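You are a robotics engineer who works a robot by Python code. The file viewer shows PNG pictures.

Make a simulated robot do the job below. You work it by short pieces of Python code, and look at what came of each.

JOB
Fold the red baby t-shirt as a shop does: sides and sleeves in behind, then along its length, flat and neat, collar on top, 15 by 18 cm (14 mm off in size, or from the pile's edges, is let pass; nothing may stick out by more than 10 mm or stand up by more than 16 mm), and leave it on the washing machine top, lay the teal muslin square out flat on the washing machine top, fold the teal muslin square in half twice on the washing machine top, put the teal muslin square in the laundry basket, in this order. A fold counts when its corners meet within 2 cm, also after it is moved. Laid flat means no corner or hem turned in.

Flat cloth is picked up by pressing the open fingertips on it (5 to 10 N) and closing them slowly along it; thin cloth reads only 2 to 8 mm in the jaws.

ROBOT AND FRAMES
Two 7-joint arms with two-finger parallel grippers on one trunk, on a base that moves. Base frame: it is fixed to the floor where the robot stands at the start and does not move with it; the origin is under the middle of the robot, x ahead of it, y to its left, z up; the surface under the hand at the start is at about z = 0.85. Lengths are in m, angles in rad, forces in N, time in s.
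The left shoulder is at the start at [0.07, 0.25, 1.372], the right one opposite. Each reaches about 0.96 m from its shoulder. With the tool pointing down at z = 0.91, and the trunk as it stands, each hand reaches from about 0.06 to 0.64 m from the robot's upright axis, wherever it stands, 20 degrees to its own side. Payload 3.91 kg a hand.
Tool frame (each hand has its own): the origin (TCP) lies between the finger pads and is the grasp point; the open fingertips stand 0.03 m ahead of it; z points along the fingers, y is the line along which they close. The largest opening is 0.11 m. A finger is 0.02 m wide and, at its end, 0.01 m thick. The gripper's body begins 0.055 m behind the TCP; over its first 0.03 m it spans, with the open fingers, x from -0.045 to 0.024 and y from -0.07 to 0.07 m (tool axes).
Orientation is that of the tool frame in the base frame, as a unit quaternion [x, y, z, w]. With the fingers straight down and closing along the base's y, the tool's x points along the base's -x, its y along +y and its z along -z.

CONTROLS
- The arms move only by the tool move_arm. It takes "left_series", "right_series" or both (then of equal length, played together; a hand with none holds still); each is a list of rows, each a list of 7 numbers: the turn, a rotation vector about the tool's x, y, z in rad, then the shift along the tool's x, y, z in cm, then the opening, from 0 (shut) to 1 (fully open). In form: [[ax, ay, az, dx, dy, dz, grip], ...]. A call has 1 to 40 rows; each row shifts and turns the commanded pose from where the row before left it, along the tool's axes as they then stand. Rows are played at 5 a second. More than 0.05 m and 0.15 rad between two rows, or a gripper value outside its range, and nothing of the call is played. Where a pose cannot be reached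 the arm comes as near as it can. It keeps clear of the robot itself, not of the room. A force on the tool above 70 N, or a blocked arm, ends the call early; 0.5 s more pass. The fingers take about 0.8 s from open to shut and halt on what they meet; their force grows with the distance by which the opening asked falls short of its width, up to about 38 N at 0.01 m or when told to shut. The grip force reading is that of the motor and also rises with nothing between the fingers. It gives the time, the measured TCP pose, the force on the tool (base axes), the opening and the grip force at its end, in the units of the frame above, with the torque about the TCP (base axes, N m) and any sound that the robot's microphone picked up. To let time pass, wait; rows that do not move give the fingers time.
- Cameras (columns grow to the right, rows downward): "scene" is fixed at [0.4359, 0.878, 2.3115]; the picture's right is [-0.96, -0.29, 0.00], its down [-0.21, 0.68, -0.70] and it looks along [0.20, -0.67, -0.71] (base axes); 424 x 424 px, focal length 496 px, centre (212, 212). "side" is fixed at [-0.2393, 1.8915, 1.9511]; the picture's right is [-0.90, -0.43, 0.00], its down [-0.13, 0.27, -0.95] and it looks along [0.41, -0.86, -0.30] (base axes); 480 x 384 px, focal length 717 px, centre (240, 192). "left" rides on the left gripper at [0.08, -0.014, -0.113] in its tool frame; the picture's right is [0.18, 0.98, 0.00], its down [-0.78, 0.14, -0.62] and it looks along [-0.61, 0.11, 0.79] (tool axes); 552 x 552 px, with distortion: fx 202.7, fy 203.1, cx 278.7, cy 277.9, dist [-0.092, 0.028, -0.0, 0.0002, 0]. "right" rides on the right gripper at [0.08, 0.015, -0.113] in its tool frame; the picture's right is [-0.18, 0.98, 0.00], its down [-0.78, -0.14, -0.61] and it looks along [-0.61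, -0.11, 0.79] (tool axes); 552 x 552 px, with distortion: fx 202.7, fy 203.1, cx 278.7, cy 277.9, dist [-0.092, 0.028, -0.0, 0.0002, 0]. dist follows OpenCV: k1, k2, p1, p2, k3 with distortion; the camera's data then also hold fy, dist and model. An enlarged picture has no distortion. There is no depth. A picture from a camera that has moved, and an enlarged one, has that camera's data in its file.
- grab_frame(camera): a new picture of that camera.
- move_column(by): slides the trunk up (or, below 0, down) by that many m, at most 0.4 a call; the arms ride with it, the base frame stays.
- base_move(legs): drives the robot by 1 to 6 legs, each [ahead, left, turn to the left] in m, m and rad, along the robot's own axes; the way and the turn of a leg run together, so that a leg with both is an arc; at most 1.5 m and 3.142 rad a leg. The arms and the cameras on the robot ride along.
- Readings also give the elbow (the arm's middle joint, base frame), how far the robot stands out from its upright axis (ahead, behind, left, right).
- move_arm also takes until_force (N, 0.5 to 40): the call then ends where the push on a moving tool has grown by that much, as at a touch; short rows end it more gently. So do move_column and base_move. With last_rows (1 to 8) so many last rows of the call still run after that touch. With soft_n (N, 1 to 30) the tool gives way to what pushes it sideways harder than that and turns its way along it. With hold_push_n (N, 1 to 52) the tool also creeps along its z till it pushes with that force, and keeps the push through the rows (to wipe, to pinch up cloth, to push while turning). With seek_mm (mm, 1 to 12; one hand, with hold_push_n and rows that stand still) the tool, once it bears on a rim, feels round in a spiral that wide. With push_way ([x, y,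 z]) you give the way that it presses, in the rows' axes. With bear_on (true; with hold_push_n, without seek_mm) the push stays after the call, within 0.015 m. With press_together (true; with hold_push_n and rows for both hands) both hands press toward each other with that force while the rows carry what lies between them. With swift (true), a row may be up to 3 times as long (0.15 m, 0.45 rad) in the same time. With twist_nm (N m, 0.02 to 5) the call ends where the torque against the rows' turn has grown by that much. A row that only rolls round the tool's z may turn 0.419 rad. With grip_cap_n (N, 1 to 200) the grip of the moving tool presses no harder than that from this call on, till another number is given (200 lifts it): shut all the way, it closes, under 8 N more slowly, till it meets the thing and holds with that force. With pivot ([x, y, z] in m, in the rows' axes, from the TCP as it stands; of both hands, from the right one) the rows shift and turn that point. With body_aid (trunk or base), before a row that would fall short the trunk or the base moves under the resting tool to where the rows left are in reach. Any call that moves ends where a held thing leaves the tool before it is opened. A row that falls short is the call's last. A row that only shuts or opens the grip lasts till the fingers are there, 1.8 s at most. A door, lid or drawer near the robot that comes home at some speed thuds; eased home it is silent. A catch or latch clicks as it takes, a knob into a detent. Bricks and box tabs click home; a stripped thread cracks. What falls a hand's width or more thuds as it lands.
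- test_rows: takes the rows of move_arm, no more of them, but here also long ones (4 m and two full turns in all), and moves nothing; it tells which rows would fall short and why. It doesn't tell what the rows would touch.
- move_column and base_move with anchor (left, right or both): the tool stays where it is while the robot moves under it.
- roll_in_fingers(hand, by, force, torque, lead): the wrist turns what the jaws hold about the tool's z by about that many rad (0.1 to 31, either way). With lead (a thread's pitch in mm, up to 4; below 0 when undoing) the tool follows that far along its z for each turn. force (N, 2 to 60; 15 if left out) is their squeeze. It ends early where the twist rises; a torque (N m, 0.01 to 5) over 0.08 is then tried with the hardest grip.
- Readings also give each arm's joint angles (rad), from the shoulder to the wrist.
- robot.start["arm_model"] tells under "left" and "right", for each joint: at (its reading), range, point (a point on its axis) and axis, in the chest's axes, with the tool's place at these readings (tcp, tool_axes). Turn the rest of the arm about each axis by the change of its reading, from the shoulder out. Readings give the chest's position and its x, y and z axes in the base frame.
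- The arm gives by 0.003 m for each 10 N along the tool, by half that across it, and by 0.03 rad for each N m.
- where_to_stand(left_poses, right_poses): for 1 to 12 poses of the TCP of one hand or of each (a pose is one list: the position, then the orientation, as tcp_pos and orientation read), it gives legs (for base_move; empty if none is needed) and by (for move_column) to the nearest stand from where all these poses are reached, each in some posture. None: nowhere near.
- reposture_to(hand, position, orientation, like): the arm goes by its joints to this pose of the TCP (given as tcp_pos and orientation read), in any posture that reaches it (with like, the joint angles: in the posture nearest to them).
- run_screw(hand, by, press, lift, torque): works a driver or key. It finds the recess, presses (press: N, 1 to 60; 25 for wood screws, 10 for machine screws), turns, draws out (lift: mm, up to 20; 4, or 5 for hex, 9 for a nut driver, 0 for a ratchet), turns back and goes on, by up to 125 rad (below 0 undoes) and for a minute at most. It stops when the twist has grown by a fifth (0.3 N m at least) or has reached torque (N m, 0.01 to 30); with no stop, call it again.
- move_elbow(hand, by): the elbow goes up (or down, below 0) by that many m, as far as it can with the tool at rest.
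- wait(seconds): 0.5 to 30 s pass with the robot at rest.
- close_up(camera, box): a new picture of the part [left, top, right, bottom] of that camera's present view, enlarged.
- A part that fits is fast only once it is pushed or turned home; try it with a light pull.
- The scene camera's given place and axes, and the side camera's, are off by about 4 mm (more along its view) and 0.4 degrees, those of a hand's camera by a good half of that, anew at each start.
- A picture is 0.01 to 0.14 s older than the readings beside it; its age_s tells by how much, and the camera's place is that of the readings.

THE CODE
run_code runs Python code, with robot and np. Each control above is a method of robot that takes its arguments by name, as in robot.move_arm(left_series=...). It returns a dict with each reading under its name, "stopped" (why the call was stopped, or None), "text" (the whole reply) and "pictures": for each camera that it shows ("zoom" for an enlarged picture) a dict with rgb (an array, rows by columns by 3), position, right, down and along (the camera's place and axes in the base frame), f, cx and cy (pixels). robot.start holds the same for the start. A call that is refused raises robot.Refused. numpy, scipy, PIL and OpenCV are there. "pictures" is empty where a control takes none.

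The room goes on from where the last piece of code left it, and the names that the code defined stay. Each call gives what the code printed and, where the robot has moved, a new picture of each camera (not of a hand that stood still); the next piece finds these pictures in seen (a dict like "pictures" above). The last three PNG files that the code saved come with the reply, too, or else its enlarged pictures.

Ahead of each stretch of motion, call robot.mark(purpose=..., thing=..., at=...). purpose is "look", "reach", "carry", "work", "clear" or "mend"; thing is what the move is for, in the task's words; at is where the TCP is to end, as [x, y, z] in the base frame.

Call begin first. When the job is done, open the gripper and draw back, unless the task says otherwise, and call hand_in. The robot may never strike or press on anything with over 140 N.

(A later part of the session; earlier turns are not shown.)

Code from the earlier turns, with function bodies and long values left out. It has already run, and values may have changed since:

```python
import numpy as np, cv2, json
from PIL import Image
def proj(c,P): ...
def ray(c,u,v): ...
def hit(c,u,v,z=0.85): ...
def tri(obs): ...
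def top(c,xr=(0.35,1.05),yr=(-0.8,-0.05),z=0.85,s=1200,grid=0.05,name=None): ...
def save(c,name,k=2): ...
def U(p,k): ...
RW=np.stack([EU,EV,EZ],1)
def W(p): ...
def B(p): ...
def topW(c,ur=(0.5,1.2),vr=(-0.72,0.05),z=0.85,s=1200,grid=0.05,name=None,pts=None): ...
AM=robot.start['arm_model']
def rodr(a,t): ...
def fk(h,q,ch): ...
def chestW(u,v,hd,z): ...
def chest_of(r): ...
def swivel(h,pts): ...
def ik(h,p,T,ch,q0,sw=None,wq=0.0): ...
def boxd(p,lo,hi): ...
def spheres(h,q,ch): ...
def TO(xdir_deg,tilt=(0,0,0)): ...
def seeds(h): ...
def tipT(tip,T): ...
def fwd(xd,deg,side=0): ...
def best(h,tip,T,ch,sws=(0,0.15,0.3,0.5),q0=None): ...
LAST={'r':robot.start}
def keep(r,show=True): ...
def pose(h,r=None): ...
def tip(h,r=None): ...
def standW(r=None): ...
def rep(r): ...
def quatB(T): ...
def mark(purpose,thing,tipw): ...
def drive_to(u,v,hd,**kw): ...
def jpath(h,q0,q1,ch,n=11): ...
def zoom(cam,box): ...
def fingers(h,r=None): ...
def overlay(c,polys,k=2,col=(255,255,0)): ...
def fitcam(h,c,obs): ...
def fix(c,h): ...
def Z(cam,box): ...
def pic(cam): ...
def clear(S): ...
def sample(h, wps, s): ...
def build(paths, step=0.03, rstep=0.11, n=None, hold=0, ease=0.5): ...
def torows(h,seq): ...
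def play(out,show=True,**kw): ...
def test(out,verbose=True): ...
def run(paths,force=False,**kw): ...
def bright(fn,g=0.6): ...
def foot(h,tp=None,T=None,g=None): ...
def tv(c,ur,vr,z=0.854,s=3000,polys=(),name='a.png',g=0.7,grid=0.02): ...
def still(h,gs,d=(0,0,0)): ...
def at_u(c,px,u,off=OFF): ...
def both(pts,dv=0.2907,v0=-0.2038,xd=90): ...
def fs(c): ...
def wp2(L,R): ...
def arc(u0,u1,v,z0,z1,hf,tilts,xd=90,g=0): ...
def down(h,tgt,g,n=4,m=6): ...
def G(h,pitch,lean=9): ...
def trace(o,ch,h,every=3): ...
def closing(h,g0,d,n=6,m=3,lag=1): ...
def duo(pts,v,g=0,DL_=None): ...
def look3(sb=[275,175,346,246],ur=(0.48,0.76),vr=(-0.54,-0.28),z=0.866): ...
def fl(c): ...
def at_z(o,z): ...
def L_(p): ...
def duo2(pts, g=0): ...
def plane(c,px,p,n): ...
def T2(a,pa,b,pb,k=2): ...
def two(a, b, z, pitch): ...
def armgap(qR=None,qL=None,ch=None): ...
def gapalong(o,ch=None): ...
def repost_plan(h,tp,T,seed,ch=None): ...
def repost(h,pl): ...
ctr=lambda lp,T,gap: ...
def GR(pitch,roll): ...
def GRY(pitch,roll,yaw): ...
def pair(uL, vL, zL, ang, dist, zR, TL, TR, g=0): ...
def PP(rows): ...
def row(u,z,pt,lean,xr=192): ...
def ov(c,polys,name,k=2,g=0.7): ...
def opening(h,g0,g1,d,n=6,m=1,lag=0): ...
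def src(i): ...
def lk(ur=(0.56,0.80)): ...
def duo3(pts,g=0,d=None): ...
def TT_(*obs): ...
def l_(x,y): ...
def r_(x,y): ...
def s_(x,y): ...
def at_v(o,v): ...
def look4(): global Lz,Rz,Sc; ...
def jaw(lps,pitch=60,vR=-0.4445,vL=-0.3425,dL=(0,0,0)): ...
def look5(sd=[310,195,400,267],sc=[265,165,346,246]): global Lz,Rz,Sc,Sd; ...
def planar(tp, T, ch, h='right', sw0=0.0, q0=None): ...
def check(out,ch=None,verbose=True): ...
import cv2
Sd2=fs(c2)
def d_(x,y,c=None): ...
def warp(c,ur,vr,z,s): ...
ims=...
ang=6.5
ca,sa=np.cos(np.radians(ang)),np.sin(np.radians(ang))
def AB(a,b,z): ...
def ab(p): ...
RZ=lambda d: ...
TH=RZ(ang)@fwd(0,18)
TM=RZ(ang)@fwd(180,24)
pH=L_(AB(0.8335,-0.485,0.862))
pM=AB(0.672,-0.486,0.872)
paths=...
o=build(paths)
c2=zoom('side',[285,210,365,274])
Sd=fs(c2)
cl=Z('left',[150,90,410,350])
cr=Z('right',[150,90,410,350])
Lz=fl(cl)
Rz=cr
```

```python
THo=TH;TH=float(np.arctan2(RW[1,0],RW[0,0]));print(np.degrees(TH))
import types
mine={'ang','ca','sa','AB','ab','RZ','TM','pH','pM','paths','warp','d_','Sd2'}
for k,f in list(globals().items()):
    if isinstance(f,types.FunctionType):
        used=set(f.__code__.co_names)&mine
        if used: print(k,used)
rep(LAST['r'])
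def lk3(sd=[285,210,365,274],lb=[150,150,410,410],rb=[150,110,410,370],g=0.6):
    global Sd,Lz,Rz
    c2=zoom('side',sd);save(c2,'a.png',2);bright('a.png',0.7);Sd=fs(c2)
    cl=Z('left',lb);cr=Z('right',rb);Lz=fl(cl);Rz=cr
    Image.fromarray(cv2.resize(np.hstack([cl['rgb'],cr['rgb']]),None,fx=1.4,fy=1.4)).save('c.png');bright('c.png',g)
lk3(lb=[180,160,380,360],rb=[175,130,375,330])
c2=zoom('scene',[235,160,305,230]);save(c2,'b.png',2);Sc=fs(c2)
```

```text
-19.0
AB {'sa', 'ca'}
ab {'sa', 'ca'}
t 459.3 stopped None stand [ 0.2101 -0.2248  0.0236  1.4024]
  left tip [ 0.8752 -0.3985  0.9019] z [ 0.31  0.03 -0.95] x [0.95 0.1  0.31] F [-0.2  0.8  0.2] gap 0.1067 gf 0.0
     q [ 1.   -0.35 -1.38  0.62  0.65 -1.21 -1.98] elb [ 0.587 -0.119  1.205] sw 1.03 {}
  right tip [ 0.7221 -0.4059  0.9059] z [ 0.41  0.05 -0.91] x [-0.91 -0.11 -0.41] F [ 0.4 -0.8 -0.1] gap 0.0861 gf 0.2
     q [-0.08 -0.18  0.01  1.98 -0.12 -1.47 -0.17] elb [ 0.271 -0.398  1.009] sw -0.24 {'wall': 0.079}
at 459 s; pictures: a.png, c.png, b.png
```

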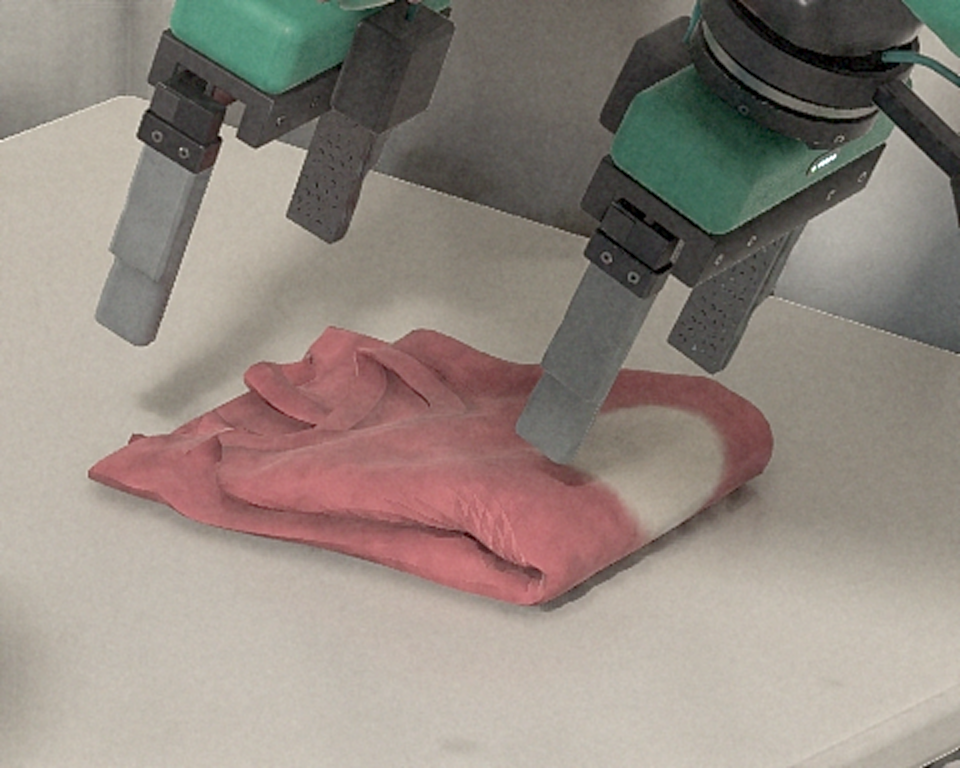

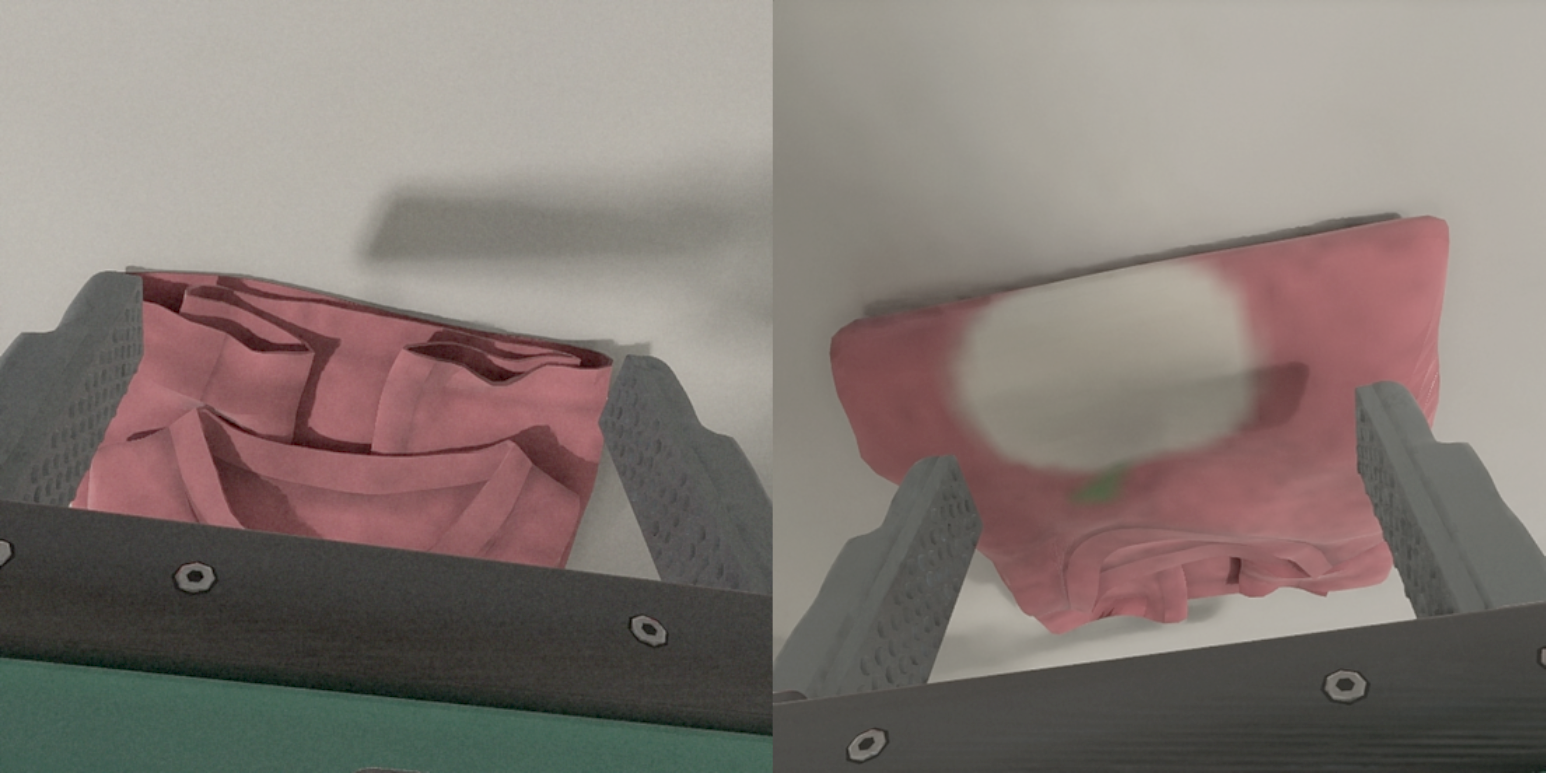

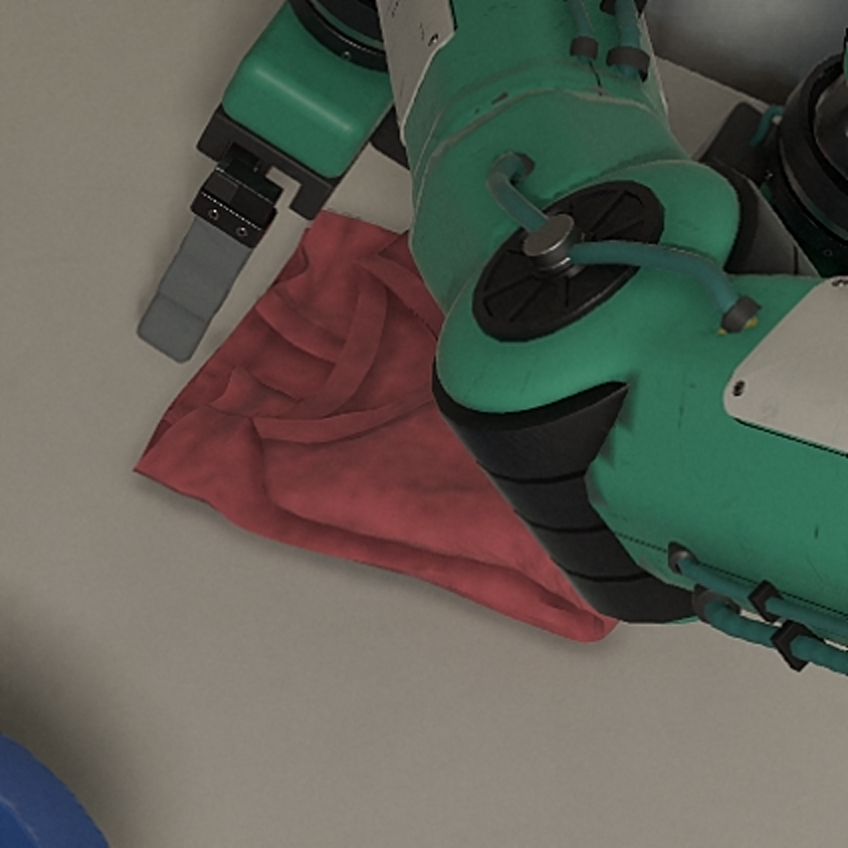

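```python
def fprint(tp,T,gap):
    out=[]
    for s in (-1,1):
        out.append([np.array(tp)+T[:,0]*x+T[:,1]*s*(gap/2+y) for x,y in ((-.01,0),(.01,0),(.01,.01),(-.01,.01))])
    return out
tv(Lz,(0.80,0.92),(-0.48,-0.29),z=0.861,s=5000,polys=fprint(AB(0.8335,-0.485,0.862),THo,0.107),name='a.png')
tv(Rz,(0.67,0.80),(-0.50,-0.31),z=0.872,s=5000,polys=fprint(pM,TM,0.086),name='b.png')
print(ab(W(hit(*l_(612,362),0.861))) if True else '')
```

```text
[ 0.8325 -0.5525  0.861 ]
at 459 s; pictures: a.png, b.png
```

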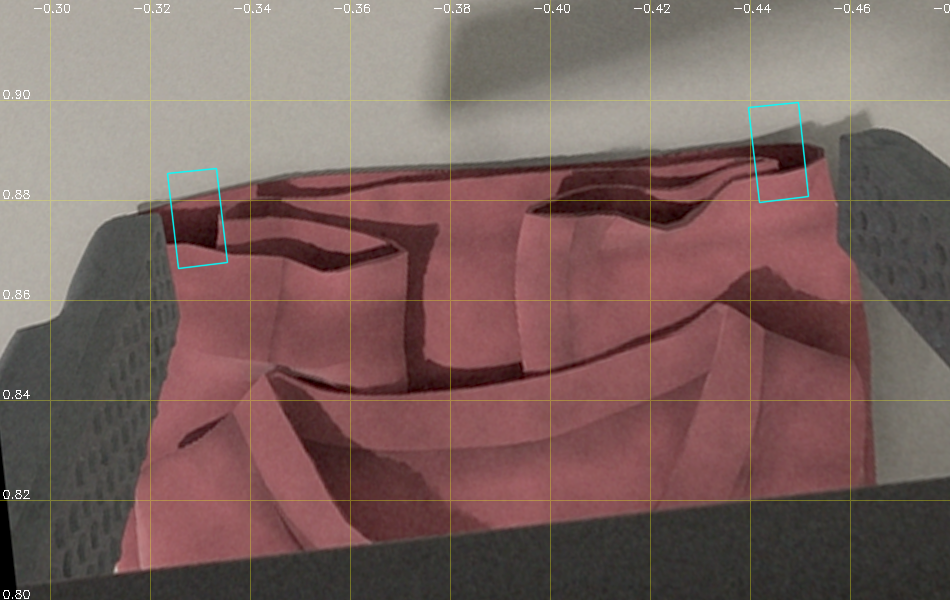

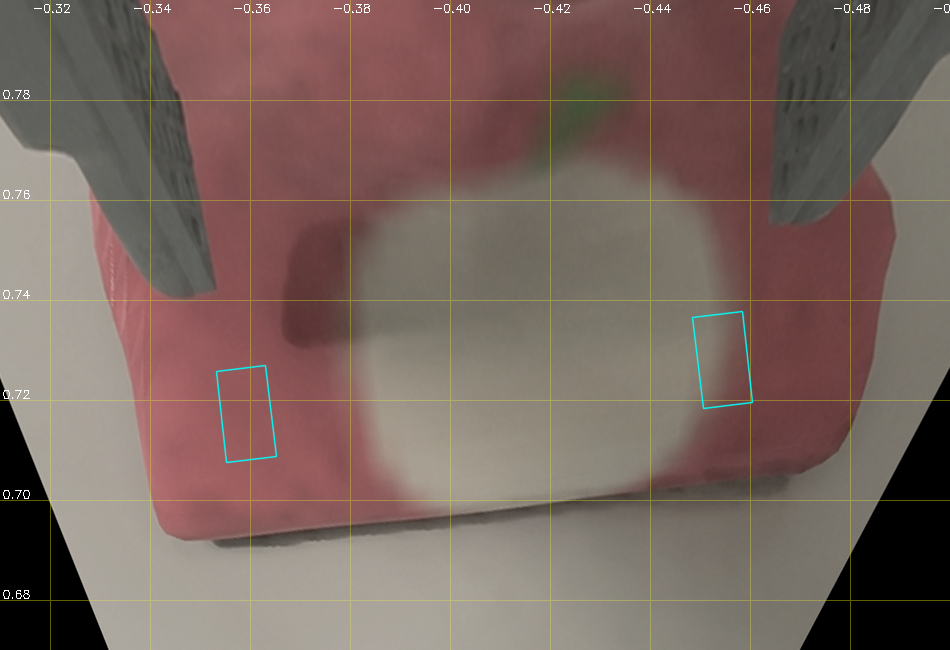

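```python
pH=L_(AB(0.8315,-0.483,0.8645));pM=AB(0.668,-0.486,0.876)
mark('work','red baby t-shirt',pM)
r=run({'left':[(pH,THo,0.107)],'right':[(pM,TM,0.098)]},step=0.012)
r=play({'left':still('left',[0.107]*6)},hold_push_n=4,bear_on=True)
r=run({'right':[(AB(0.669,-0.486,0.8705),TM,0.098)]},step=0.003,hold=3)
lk3(lb=[180,160,380,360],rb=[175,130,375,330])
```

```text
chk left 5 err 0.0050 marg [1.95 0.01 0.99 0.44 2.05 0.83 0.99] end sw 1.21 {}
 chk right 5 err 0.0000 marg [1.06 0.22 2.55 0.55 2.74 0.55 2.83] end sw -0.24 {}
  test: left hand would fall short: row 3, 4, 5 (row 3: the arm would meet the robot's body; short by 0.011 m and 0.0 rad; the last pose is in reach with the trunk moved by -0.15 m; with body_aid the robot looks for a place from which the rows are in reach)
NOT PLAYED
t 460.8 stopped None stand [ 0.2101 -0.2248  0.0236  1.4023]
  left tip [ 0.8777 -0.3986  0.8946] z [ 0.31  0.04 -0.95] x [0.95 0.1  0.31] F [-0.5  0.7  0.4] gap 0.1067 gf 0.1
     q [ 1.02 -0.37 -1.47  0.57  0.74 -1.17 -1.97] elb [ 0.59  -0.125  1.214] sw 1.13 {}
  right tip [ 0.7221 -0.4061  0.9061] z [ 0.41  0.05 -0.91] x [-0.91 -0.11 -0.41] F [ 0.3 -0.8 -0.1] gap 0.0861 gf 0.1
     q [-0.08 -0.18  0.01  1.98 -0.12 -1.48 -0.17] elb [ 0.271 -0.398  1.009] sw -0.24 {'wall': 0.079}
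 chk right 18 err 0.0000 marg [1.06 0.22 2.55 0.55 2.74 0.54 2.83] end sw -0.24 {}
t 463.1 stopped stopped in row 10 (left hand): the arm was blocked (arm near the robot's body); the commanded pose is now the measured one stand [ 0.2101 -0.2248  0.0236  1.4023]
  left tip [ 0.8799 -0.3988  0.8885] z [ 0.31  0.04 -0.95] x [0.95 0.1  0.31] F [-0.3  0.4  0.3] gap 0.1067 gf 0.0
     q [ 1.02 -0.39 -1.47  0.52  0.74 -1.14 -1.99] elb [ 0.586 -0.132  1.214] sw 1.13 {}
  right tip [ 0.721  -0.4068  0.8852] z [ 0.41  0.05 -0.91] x [-0.91 -0.1  -0.41] F [ 0.  -0.7 -0.1] gap 0.0951 gf 0.1
     q [-0.09 -0.18  0.01  1.94 -0.12 -1.42 -0.16] elb [ 0.267 -0.4    1.009] sw -0.24 {'wall': 0.079}
at 463 s; pictures: scene, right, left, side, a.png, c.png
```

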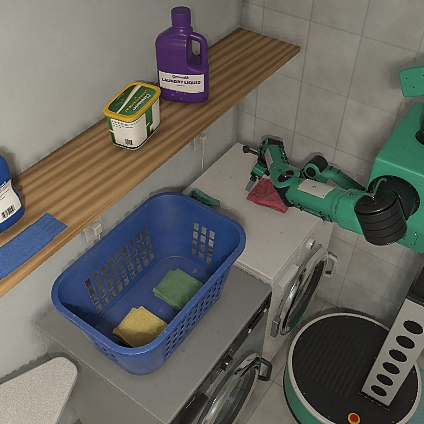

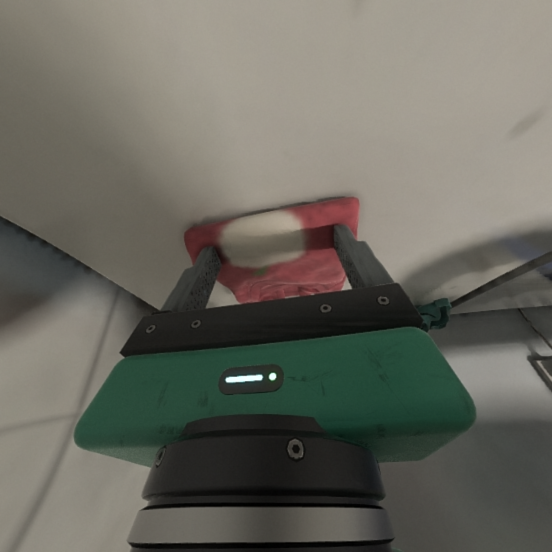

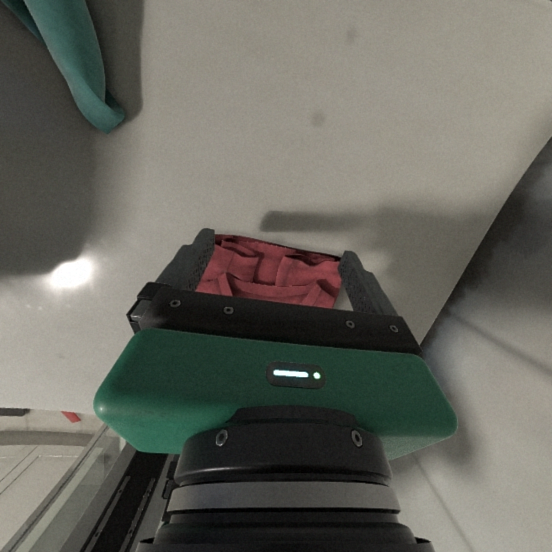

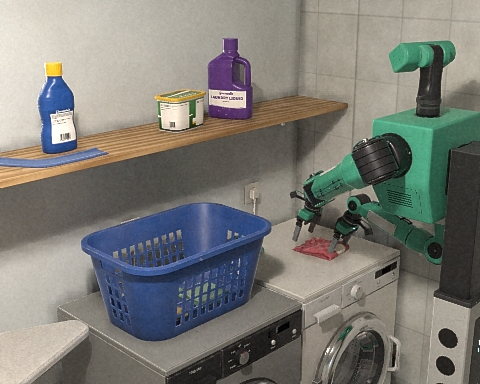

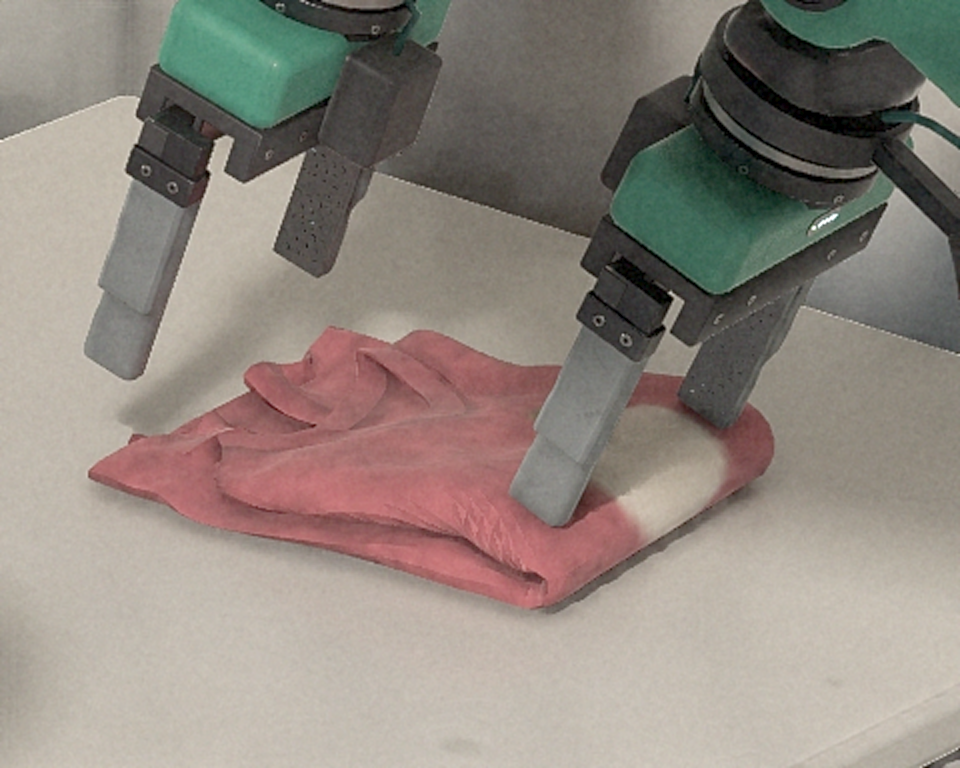

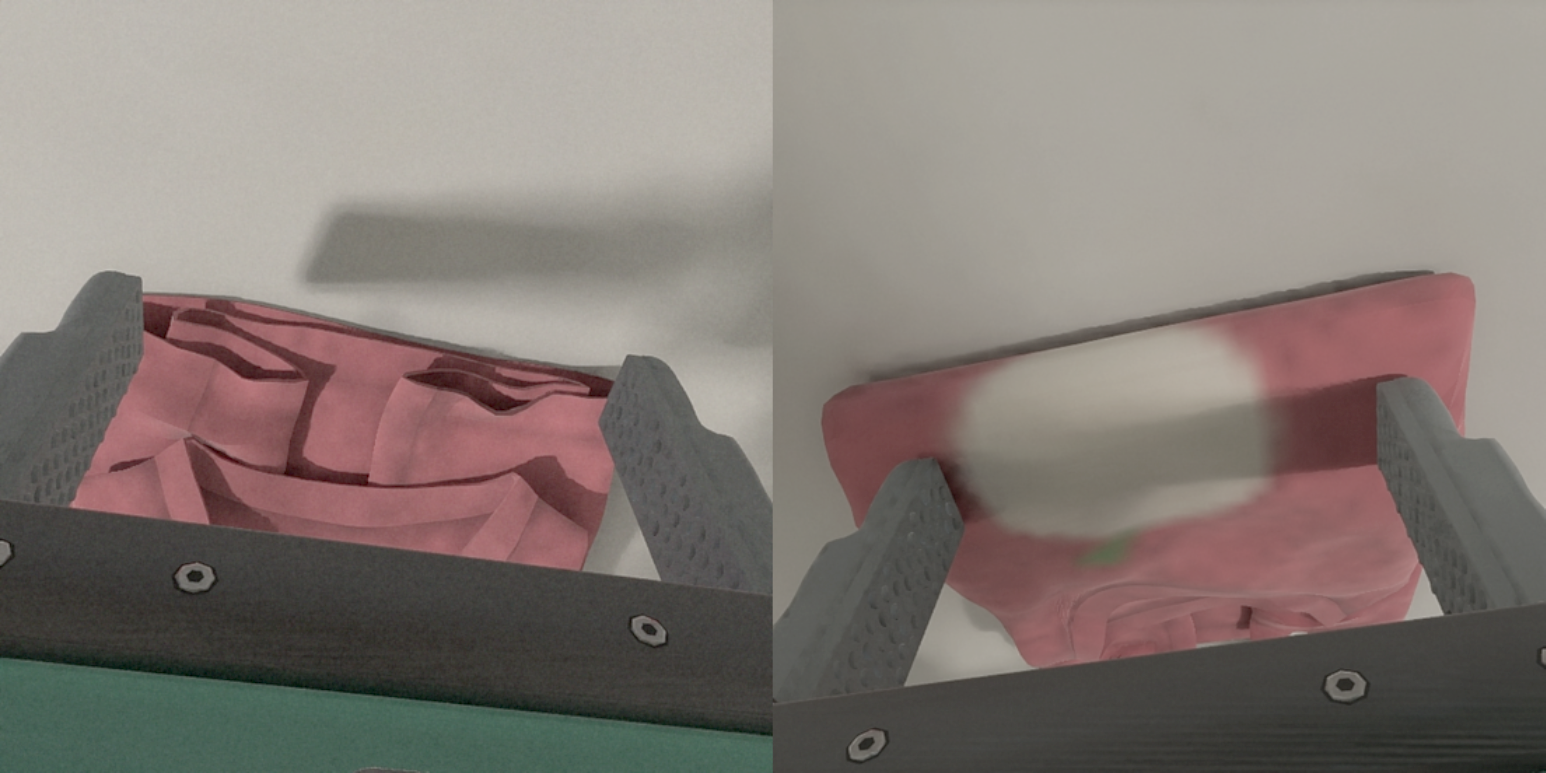

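```python
ch=chest_of(LAST['r']);print(ch)
import copy
for dz in (0,-0.05,-0.08,-0.12):
    c=(np.array(ch[0])+[0,0,dz],)+tuple(ch[1:])
    for pit in (18,26):
        T=RZ(ang)@fwd(0,pit)
        q=np.array(LAST['r']['left_joint angles'])
        for _ in range(3): q,e=ik('left',tipT(pH-[0,0,0.004],T),T,c,q,wq=0.002)
        print(dz,pit,q.round(2),round(e,4),{k:round(v,3) for k,v in clear(spheres('left',q,c)).items() if v<0.1})
    q=np.array(LAST['r']['right_joint angles'])
    for _ in range(3): q,e=ik('right',tipT(pM,TM),TM,c,q,wq=0.002)
    print('   right',q.round(2),round(e,4),{k:round(v,3) for k,v in clear(spheres('right',q,c)).items() if v<0.1})
print(AM['left']['range'])
```

```text
(array([ 0.2124, -0.2241,  1.4023]), array([[ 0.9997, -0.0248,  0.0032],
       [ 0.0248,  0.9997, -0.0009],
       [-0.0032,  0.001 ,  1.    ]]))
0 18 [ 0.99 -0.39 -1.57  0.47  0.8  -1.05 -1.97] 0.0061 {'top': 0.068}
0 26 [ 0.95 -0.38 -1.57  0.54  0.59 -1.05 -1.84] 0.0 {'top': 0.059}
   right [-0.09 -0.17  0.02  1.91 -0.11 -1.4  -0.16] 0.0 {'wall': 0.079, 'top': 0.09}
-0.05 18 [ 1.03 -0.34 -1.47  0.63  0.74 -1.2  -1.95] 0.0 {'top': 0.067}
-0.05 26 [ 1.01 -0.3  -1.54  0.75  0.6  -1.19 -1.8 ] 0.0 {'basket': 0.086, 'top': 0.059}
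   right [-0.06 -0.19  0.01  2.02 -0.13 -1.54 -0.17] 0.0 {'wall': 0.079, 'top': 0.09}
-0.08 18 [ 1.06 -0.31 -1.46  0.73  0.75 -1.27 -1.92] 0.0 {'basket': 0.081, 'top': 0.067}
-0.08 26 [ 1.05 -0.27 -1.52  0.84  0.61 -1.25 -1.79] 0.0 {'basket': 0.069, 'top': 0.059}
   right [-0.03 -0.19  0.    2.07 -0.14 -1.62 -0.17] 0.0 {'wall': 0.079, 'top': 0.09}
-0.12 18 [ 1.11 -0.27 -1.43  0.83  0.77 -1.35 -1.9 ] 0.0 {'basket': 0.063, 'top': 0.067}
-0.12 26 [ 1.09 -0.24 -1.49  0.94  0.63 -1.33 -1.78] 0.0 {'basket': 0.053, 'top': 0.059}
   right [ 0.02 -0.2  -0.01  2.14 -0.15 -1.74 -0.18] 0.0 {'wall': 0.079, 'top': 0.09}
[[-1.15192, 2.96706], [-0.40143, 2.56563], [-2.56563, 2.56563], [0.03491, 2.51327], [-2.86234, 2.86234], [-2.00713, 2.00713], [-3.00197, 3.00197]]
at 463 s; pictures: none, as the robot has not moved
```

```python
mark('reach','red baby t-shirt',pH)
r=keep(robot.move_column(by=-0.07,anchor='both'))
o=build({'left':[(pH-[0,0,0.005],THo,0.107)],'right':[(AB(0.695,-0.486,0.870),TM,0.098)]},step=0.01);print(check(o),test(o))
```

```text
t 464.9 stopped None stand [ 0.2101 -0.2248  0.0236  1.37  ]
  left tip [ 0.8804 -0.3981  0.8862] z [ 0.31  0.04 -0.95] x [0.95 0.1  0.31] F [0.3 0.5 0.4] gap 0.1067 gf 0.0
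     q [ 1.05 -0.34 -1.46  0.65  0.74 -1.22 -1.96] elb [ 0.598 -0.115  1.188] sw 1.13 {}
  right tip [ 0.7204 -0.4068  0.8855] z [ 0.4   0.05 -0.91] x [-0.91 -0.1  -0.41] F [ 0.2 -1.  -0.2] gap 0.0951 gf 0.2
     q [-0.07 -0.19  0.    2.01 -0.13 -1.51 -0.16] elb [ 0.275 -0.397  0.977] sw -0.24 {'wall': 0.079}
 chk left 4 err 0.0000 marg [1.93 0.03 1.09 0.51 2.12 0.81 1.03] end sw 1.12 {'top': 0.066}
 chk right 4 err 0.0000 marg [1.1  0.22 2.55 0.54 2.74 0.5  2.84] end sw -0.23 {}
  test: every row is in reach
True True
at 465 s; pictures: scene, right, left, side
```

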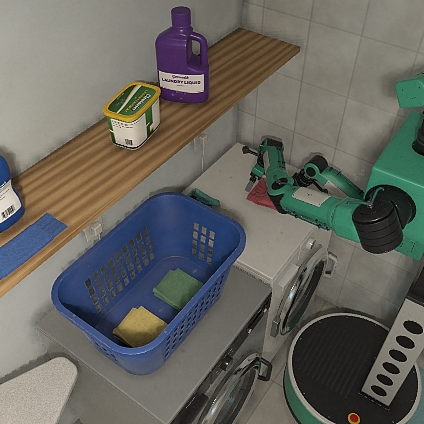

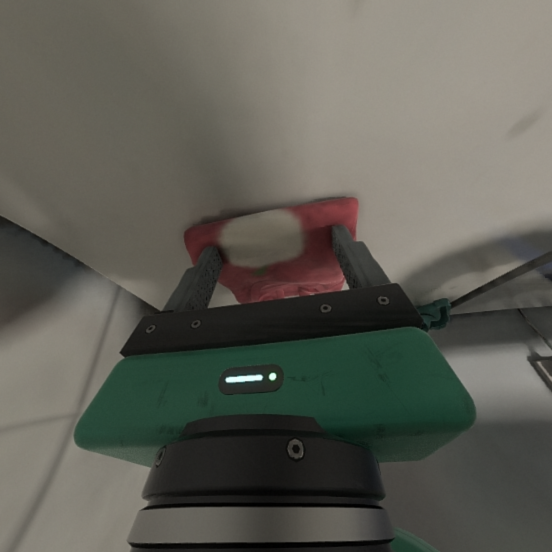

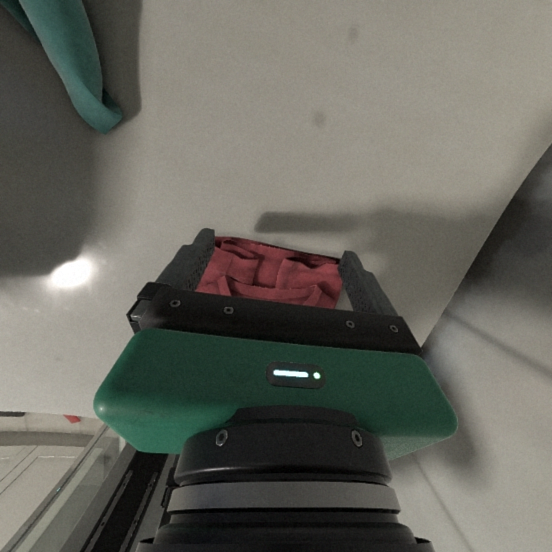

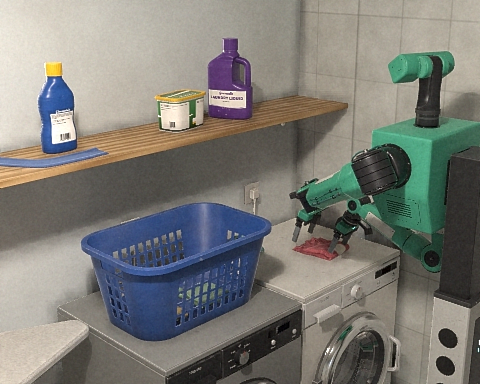

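```python
mark('work','red baby t-shirt',pH)
r=run({'left':[(pH+[0,0,0.008],THo,0.107),(pH-[0,0,0.009],THo,0.107)]},step=0.005,until_force=3)
if r is not None:
    r=run({'right':[(AB(0.669,-0.486,0.874),TM,0.098)]},step=0.004,hold=3)
lk3(lb=[180,160,380,360],rb=[175,130,375,330])
```

```text
chk left 9 err 0.0000 marg [1.92 0.02 1.09 0.49 2.12 0.8  1.02] end sw 1.12 {'top': 0.062}
t 467.7 stopped stopped in row 9 (left hand): the force on the tool changed by as much as was asked; the commanded pose now lies on the row's line, as far along as the tool got stand [ 0.2101 -0.2248  0.0236  1.3673]
  left tip [ 0.8737 -0.397   0.8562] z [ 0.31  0.04 -0.95] x [0.95 0.1  0.31] F [-0.2  1.   2.9] gap 0.1067 gf 0.1
     q [ 1.06 -0.35 -1.59  0.59  0.85 -1.14 -1.93] elb [ 0.596 -0.121  1.186] sw 1.27 {'top': 0.07}
  right tip [ 0.721  -0.4068  0.8856] z [ 0.4   0.05 -0.91] x [-0.91 -0.1  -0.41] F [-0.1 -1.1  0. ] gap 0.0922 gf 0.0
     q [-0.06 -0.19  0.    2.01 -0.13 -1.52 -0.16] elb [ 0.277 -0.397  0.974] sw -0.24 {'wall': 0.079}
 chk right 7 err 0.0000 marg [1.08 0.22 2.56 0.52 2.74 0.49 2.84] end sw -0.23 {}
t 470.1 stopped None stand [ 0.2101 -0.2248  0.0236  1.3674]
  left tip [ 0.8737 -0.397   0.8561] z [ 0.31  0.04 -0.95] x [0.95 0.1  0.31] F [0.2 0.9 2.9] gap 0.1067 gf 0.0
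     q [ 1.06 -0.35 -1.59  0.59  0.85 -1.14 -1.93] elb [ 0.596 -0.121  1.186] sw 1.27 {'top': 0.07}
  right tip [ 0.7195 -0.4066  0.8742] z [ 0.41  0.04 -0.91] x [-0.91 -0.1  -0.41] F [ 0.3 -1.1  1.5] gap 0.0983 gf 0.0
     q [-0.08 -0.18  0.    1.99 -0.13 -1.49 -0.16] elb [ 0.271 -0.398  0.974] sw -0.24 {'wall': 0.079}
at 470 s; pictures: scene, right, left, side, a.png, c.png
```

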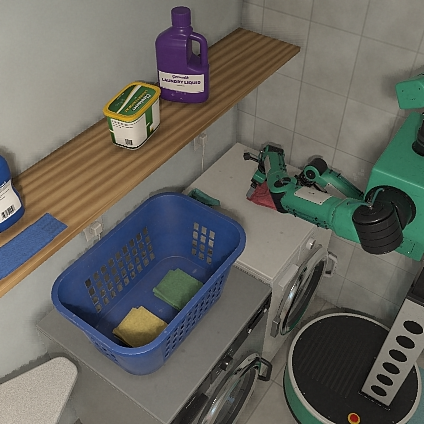

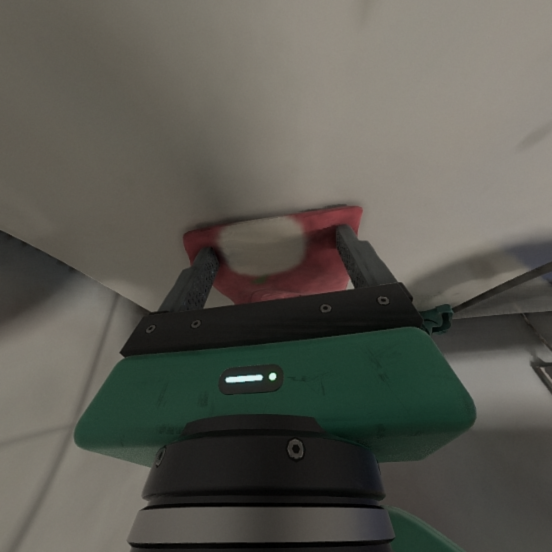

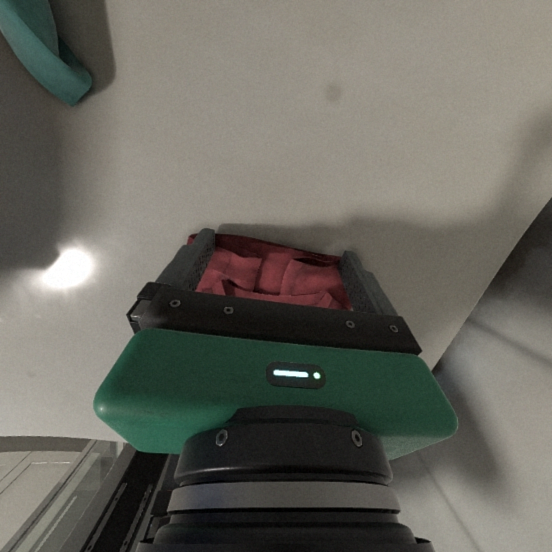

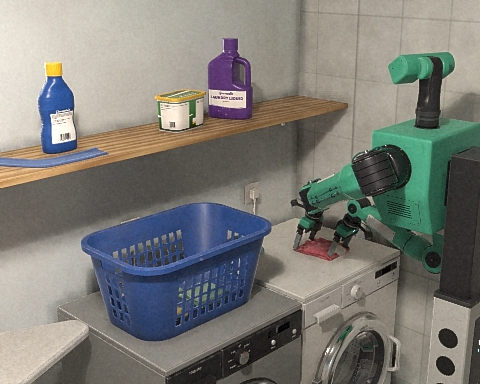

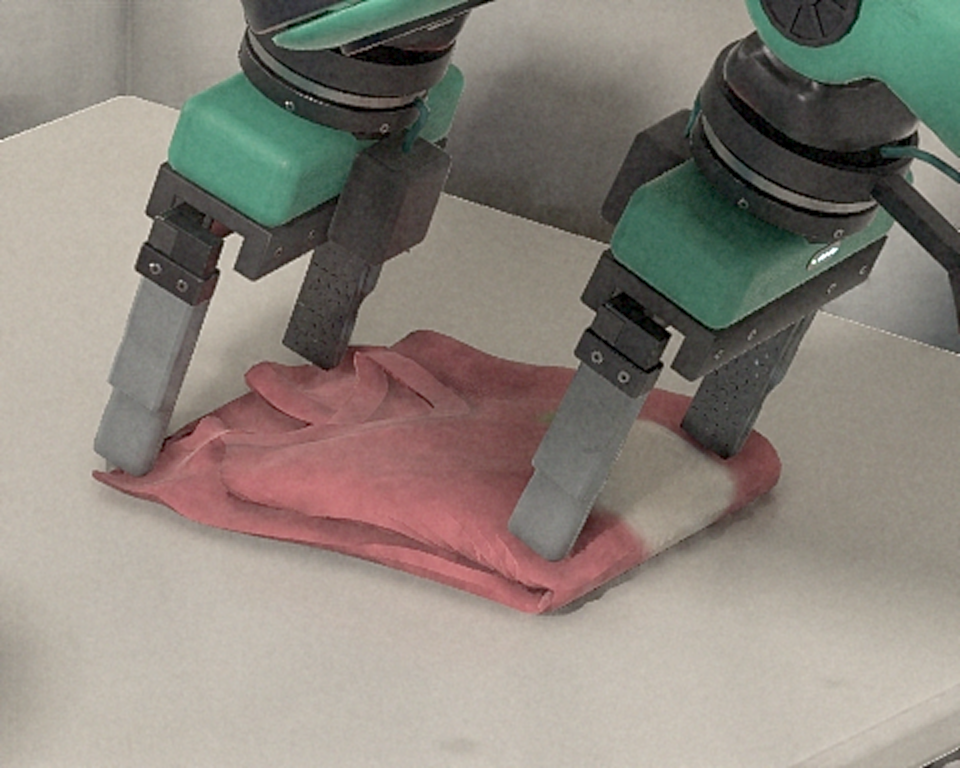

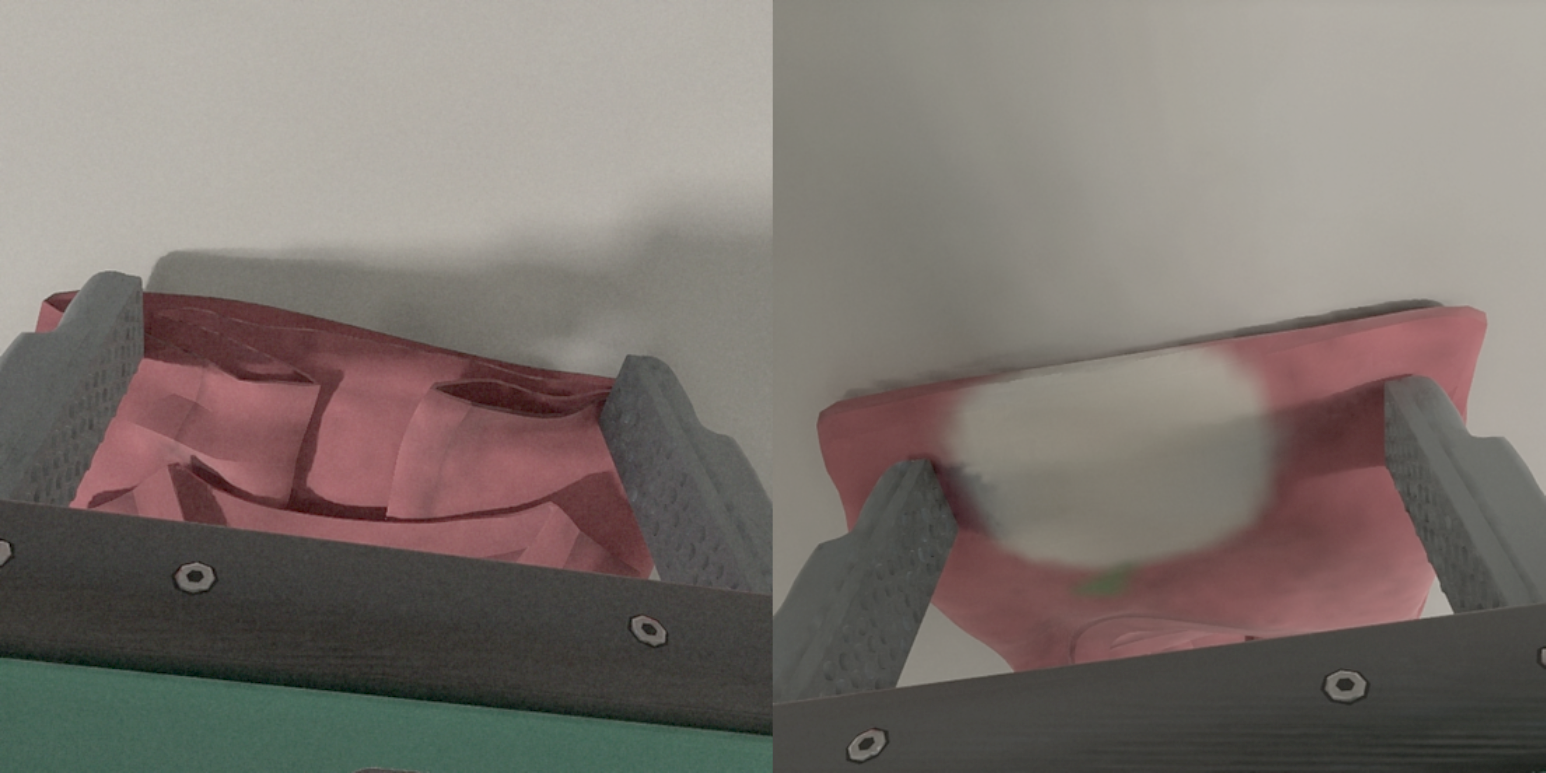

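```python
mark('work','red baby t-shirt',AB(0.681,-0.486,0.8755))
Sd0,Lz0,Rz0=Sd,Lz,Rz
r=run({'right':[(AB(0.681,-0.486,0.8755),TM,0.098)]},step=0.003,hold=2)
lk3(lb=[180,160,380,360],rb=[175,130,375,330])
```

```text
chk right 7 err 0.0000 marg [1.09 0.22 2.55 0.54 2.74 0.52 2.84] end sw -0.23 {}
t 471.7 stopped None stand [ 0.2101 -0.2248  0.0236  1.3674]
  left tip [ 0.8737 -0.397   0.8562] z [ 0.31  0.04 -0.95] x [0.95 0.1  0.31] F [0.1 0.8 3. ] gap 0.1067 gf 0.1
     q [ 1.06 -0.35 -1.59  0.59  0.85 -1.14 -1.93] elb [ 0.596 -0.121  1.186] sw 1.27 {'top': 0.07}
  right tip [ 0.7319 -0.4055  0.8749] z [ 0.4   0.05 -0.91] x [-0.91 -0.11 -0.41] F [-0.4 -0.9  0.2] gap 0.0983 gf 0.0
     q [-0.04 -0.18  0.01  1.96 -0.12 -1.49 -0.16] elb [ 0.284 -0.399  0.974] sw -0.23 {'wall': 0.079}
at 472 s; pictures: scene, right, side, a.png, c.png
```

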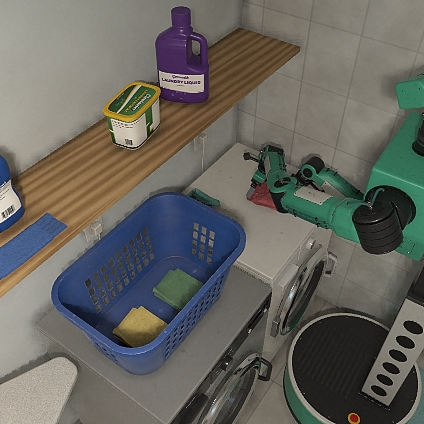

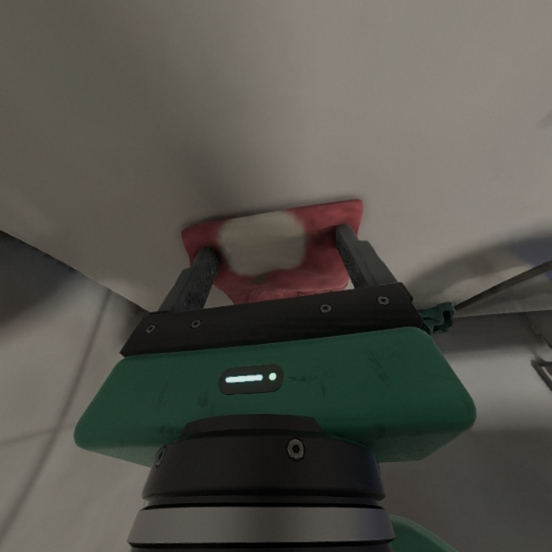

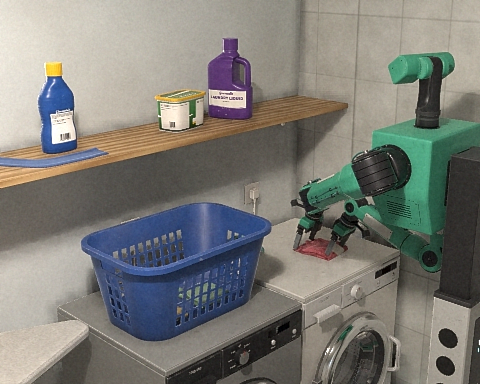

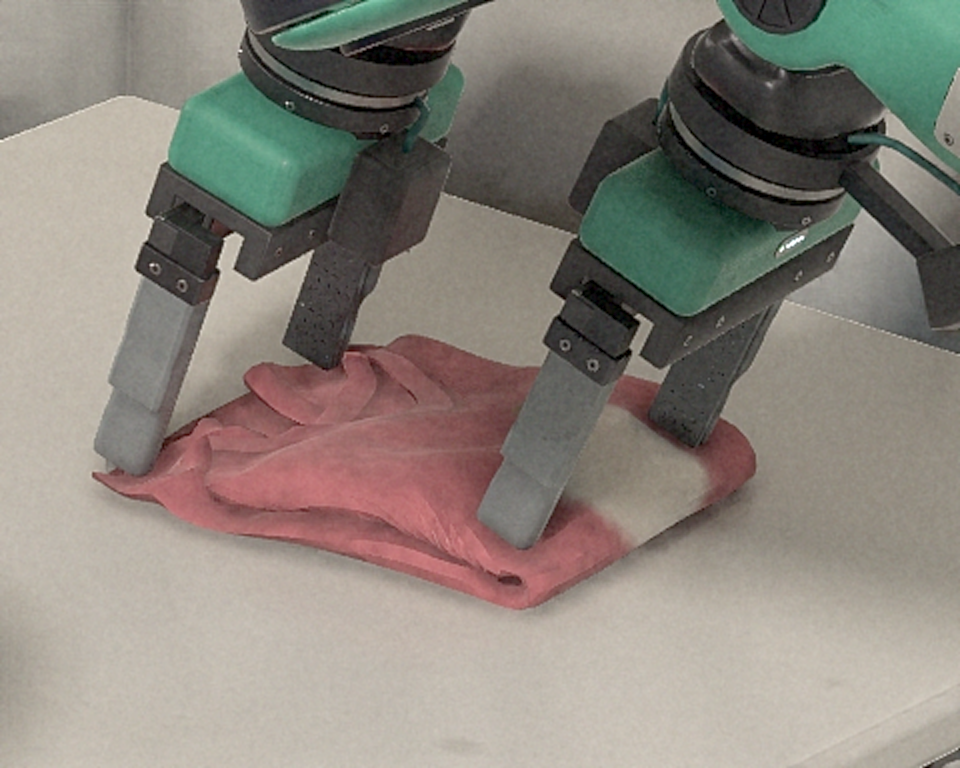

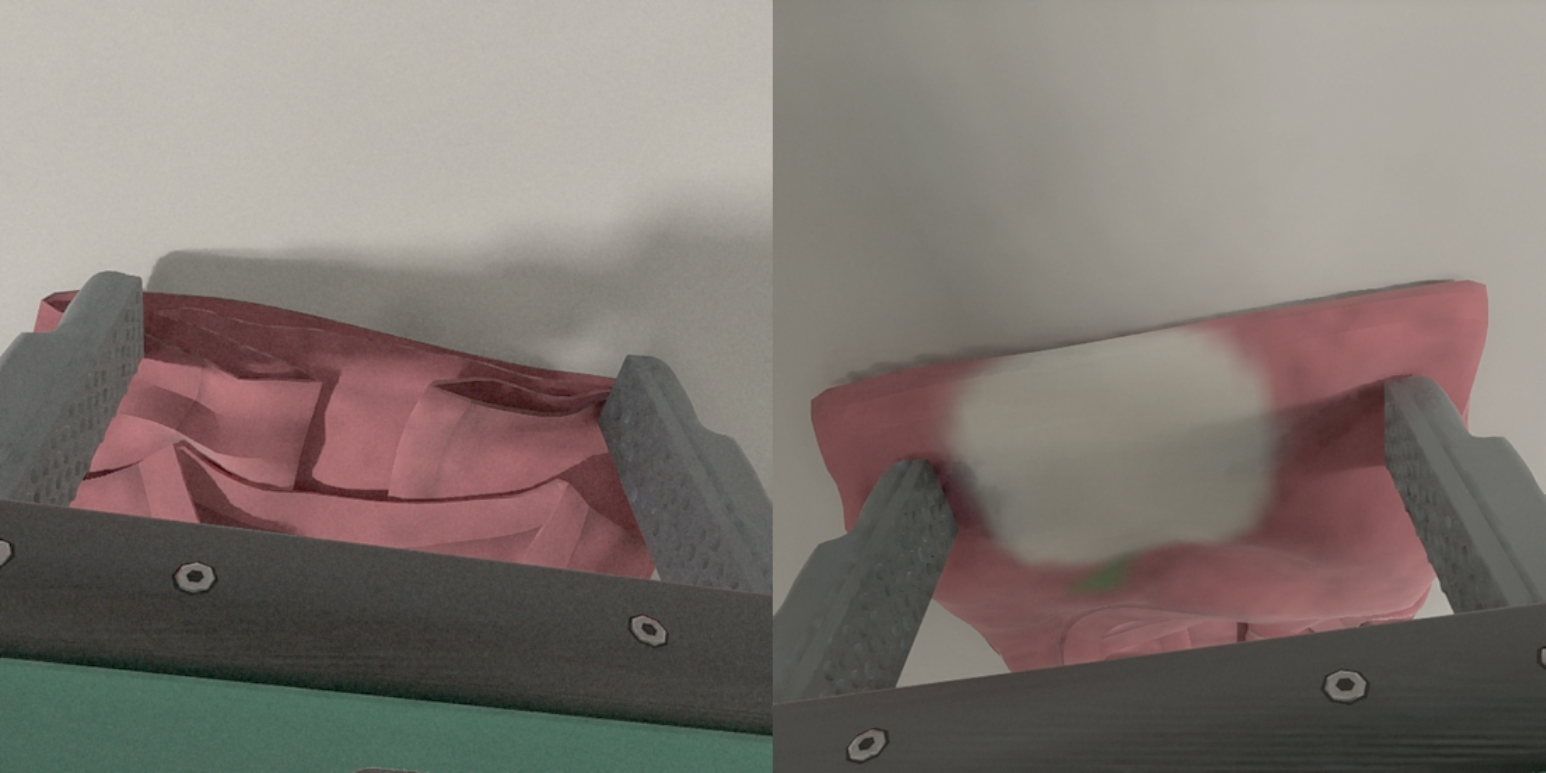

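```python
mark('work','red baby t-shirt',AB(0.693,-0.486,0.8745))
r=run({'right':[(AB(0.693,-0.486,0.8745),TM,0.098)]},step=0.003,hold=2)
lk3(lb=[180,160,380,360],rb=[175,130,375,330])
```

```text
chk right 7 err 0.0000 marg [1.12 0.22 2.55 0.57 2.74 0.52 2.84] end sw -0.23 {}
t 473.2 stopped None stand [ 0.2101 -0.2248  0.0236  1.3674]
  left tip [ 0.8738 -0.397   0.8561] z [ 0.31  0.04 -0.95] x [0.95 0.1  0.31] F [-0.   0.4  3.2] gap 0.1067 gf 0.0
     q [ 1.06 -0.35 -1.59  0.59  0.85 -1.14 -1.93] elb [ 0.596 -0.121  1.186] sw 1.27 {'top': 0.07}
  right tip [ 0.7435 -0.4044  0.8743] z [ 0.41  0.04 -0.91] x [-0.91 -0.1  -0.41] F [-0.3 -1.   0.1] gap 0.0983 gf 0.0
     q [-0.02 -0.18  0.01  1.93 -0.13 -1.48 -0.15] elb [ 0.295 -0.399  0.974] sw -0.23 {'wall': 0.079}
at 475 s; pictures: scene, right, side, a.png, c.png
```

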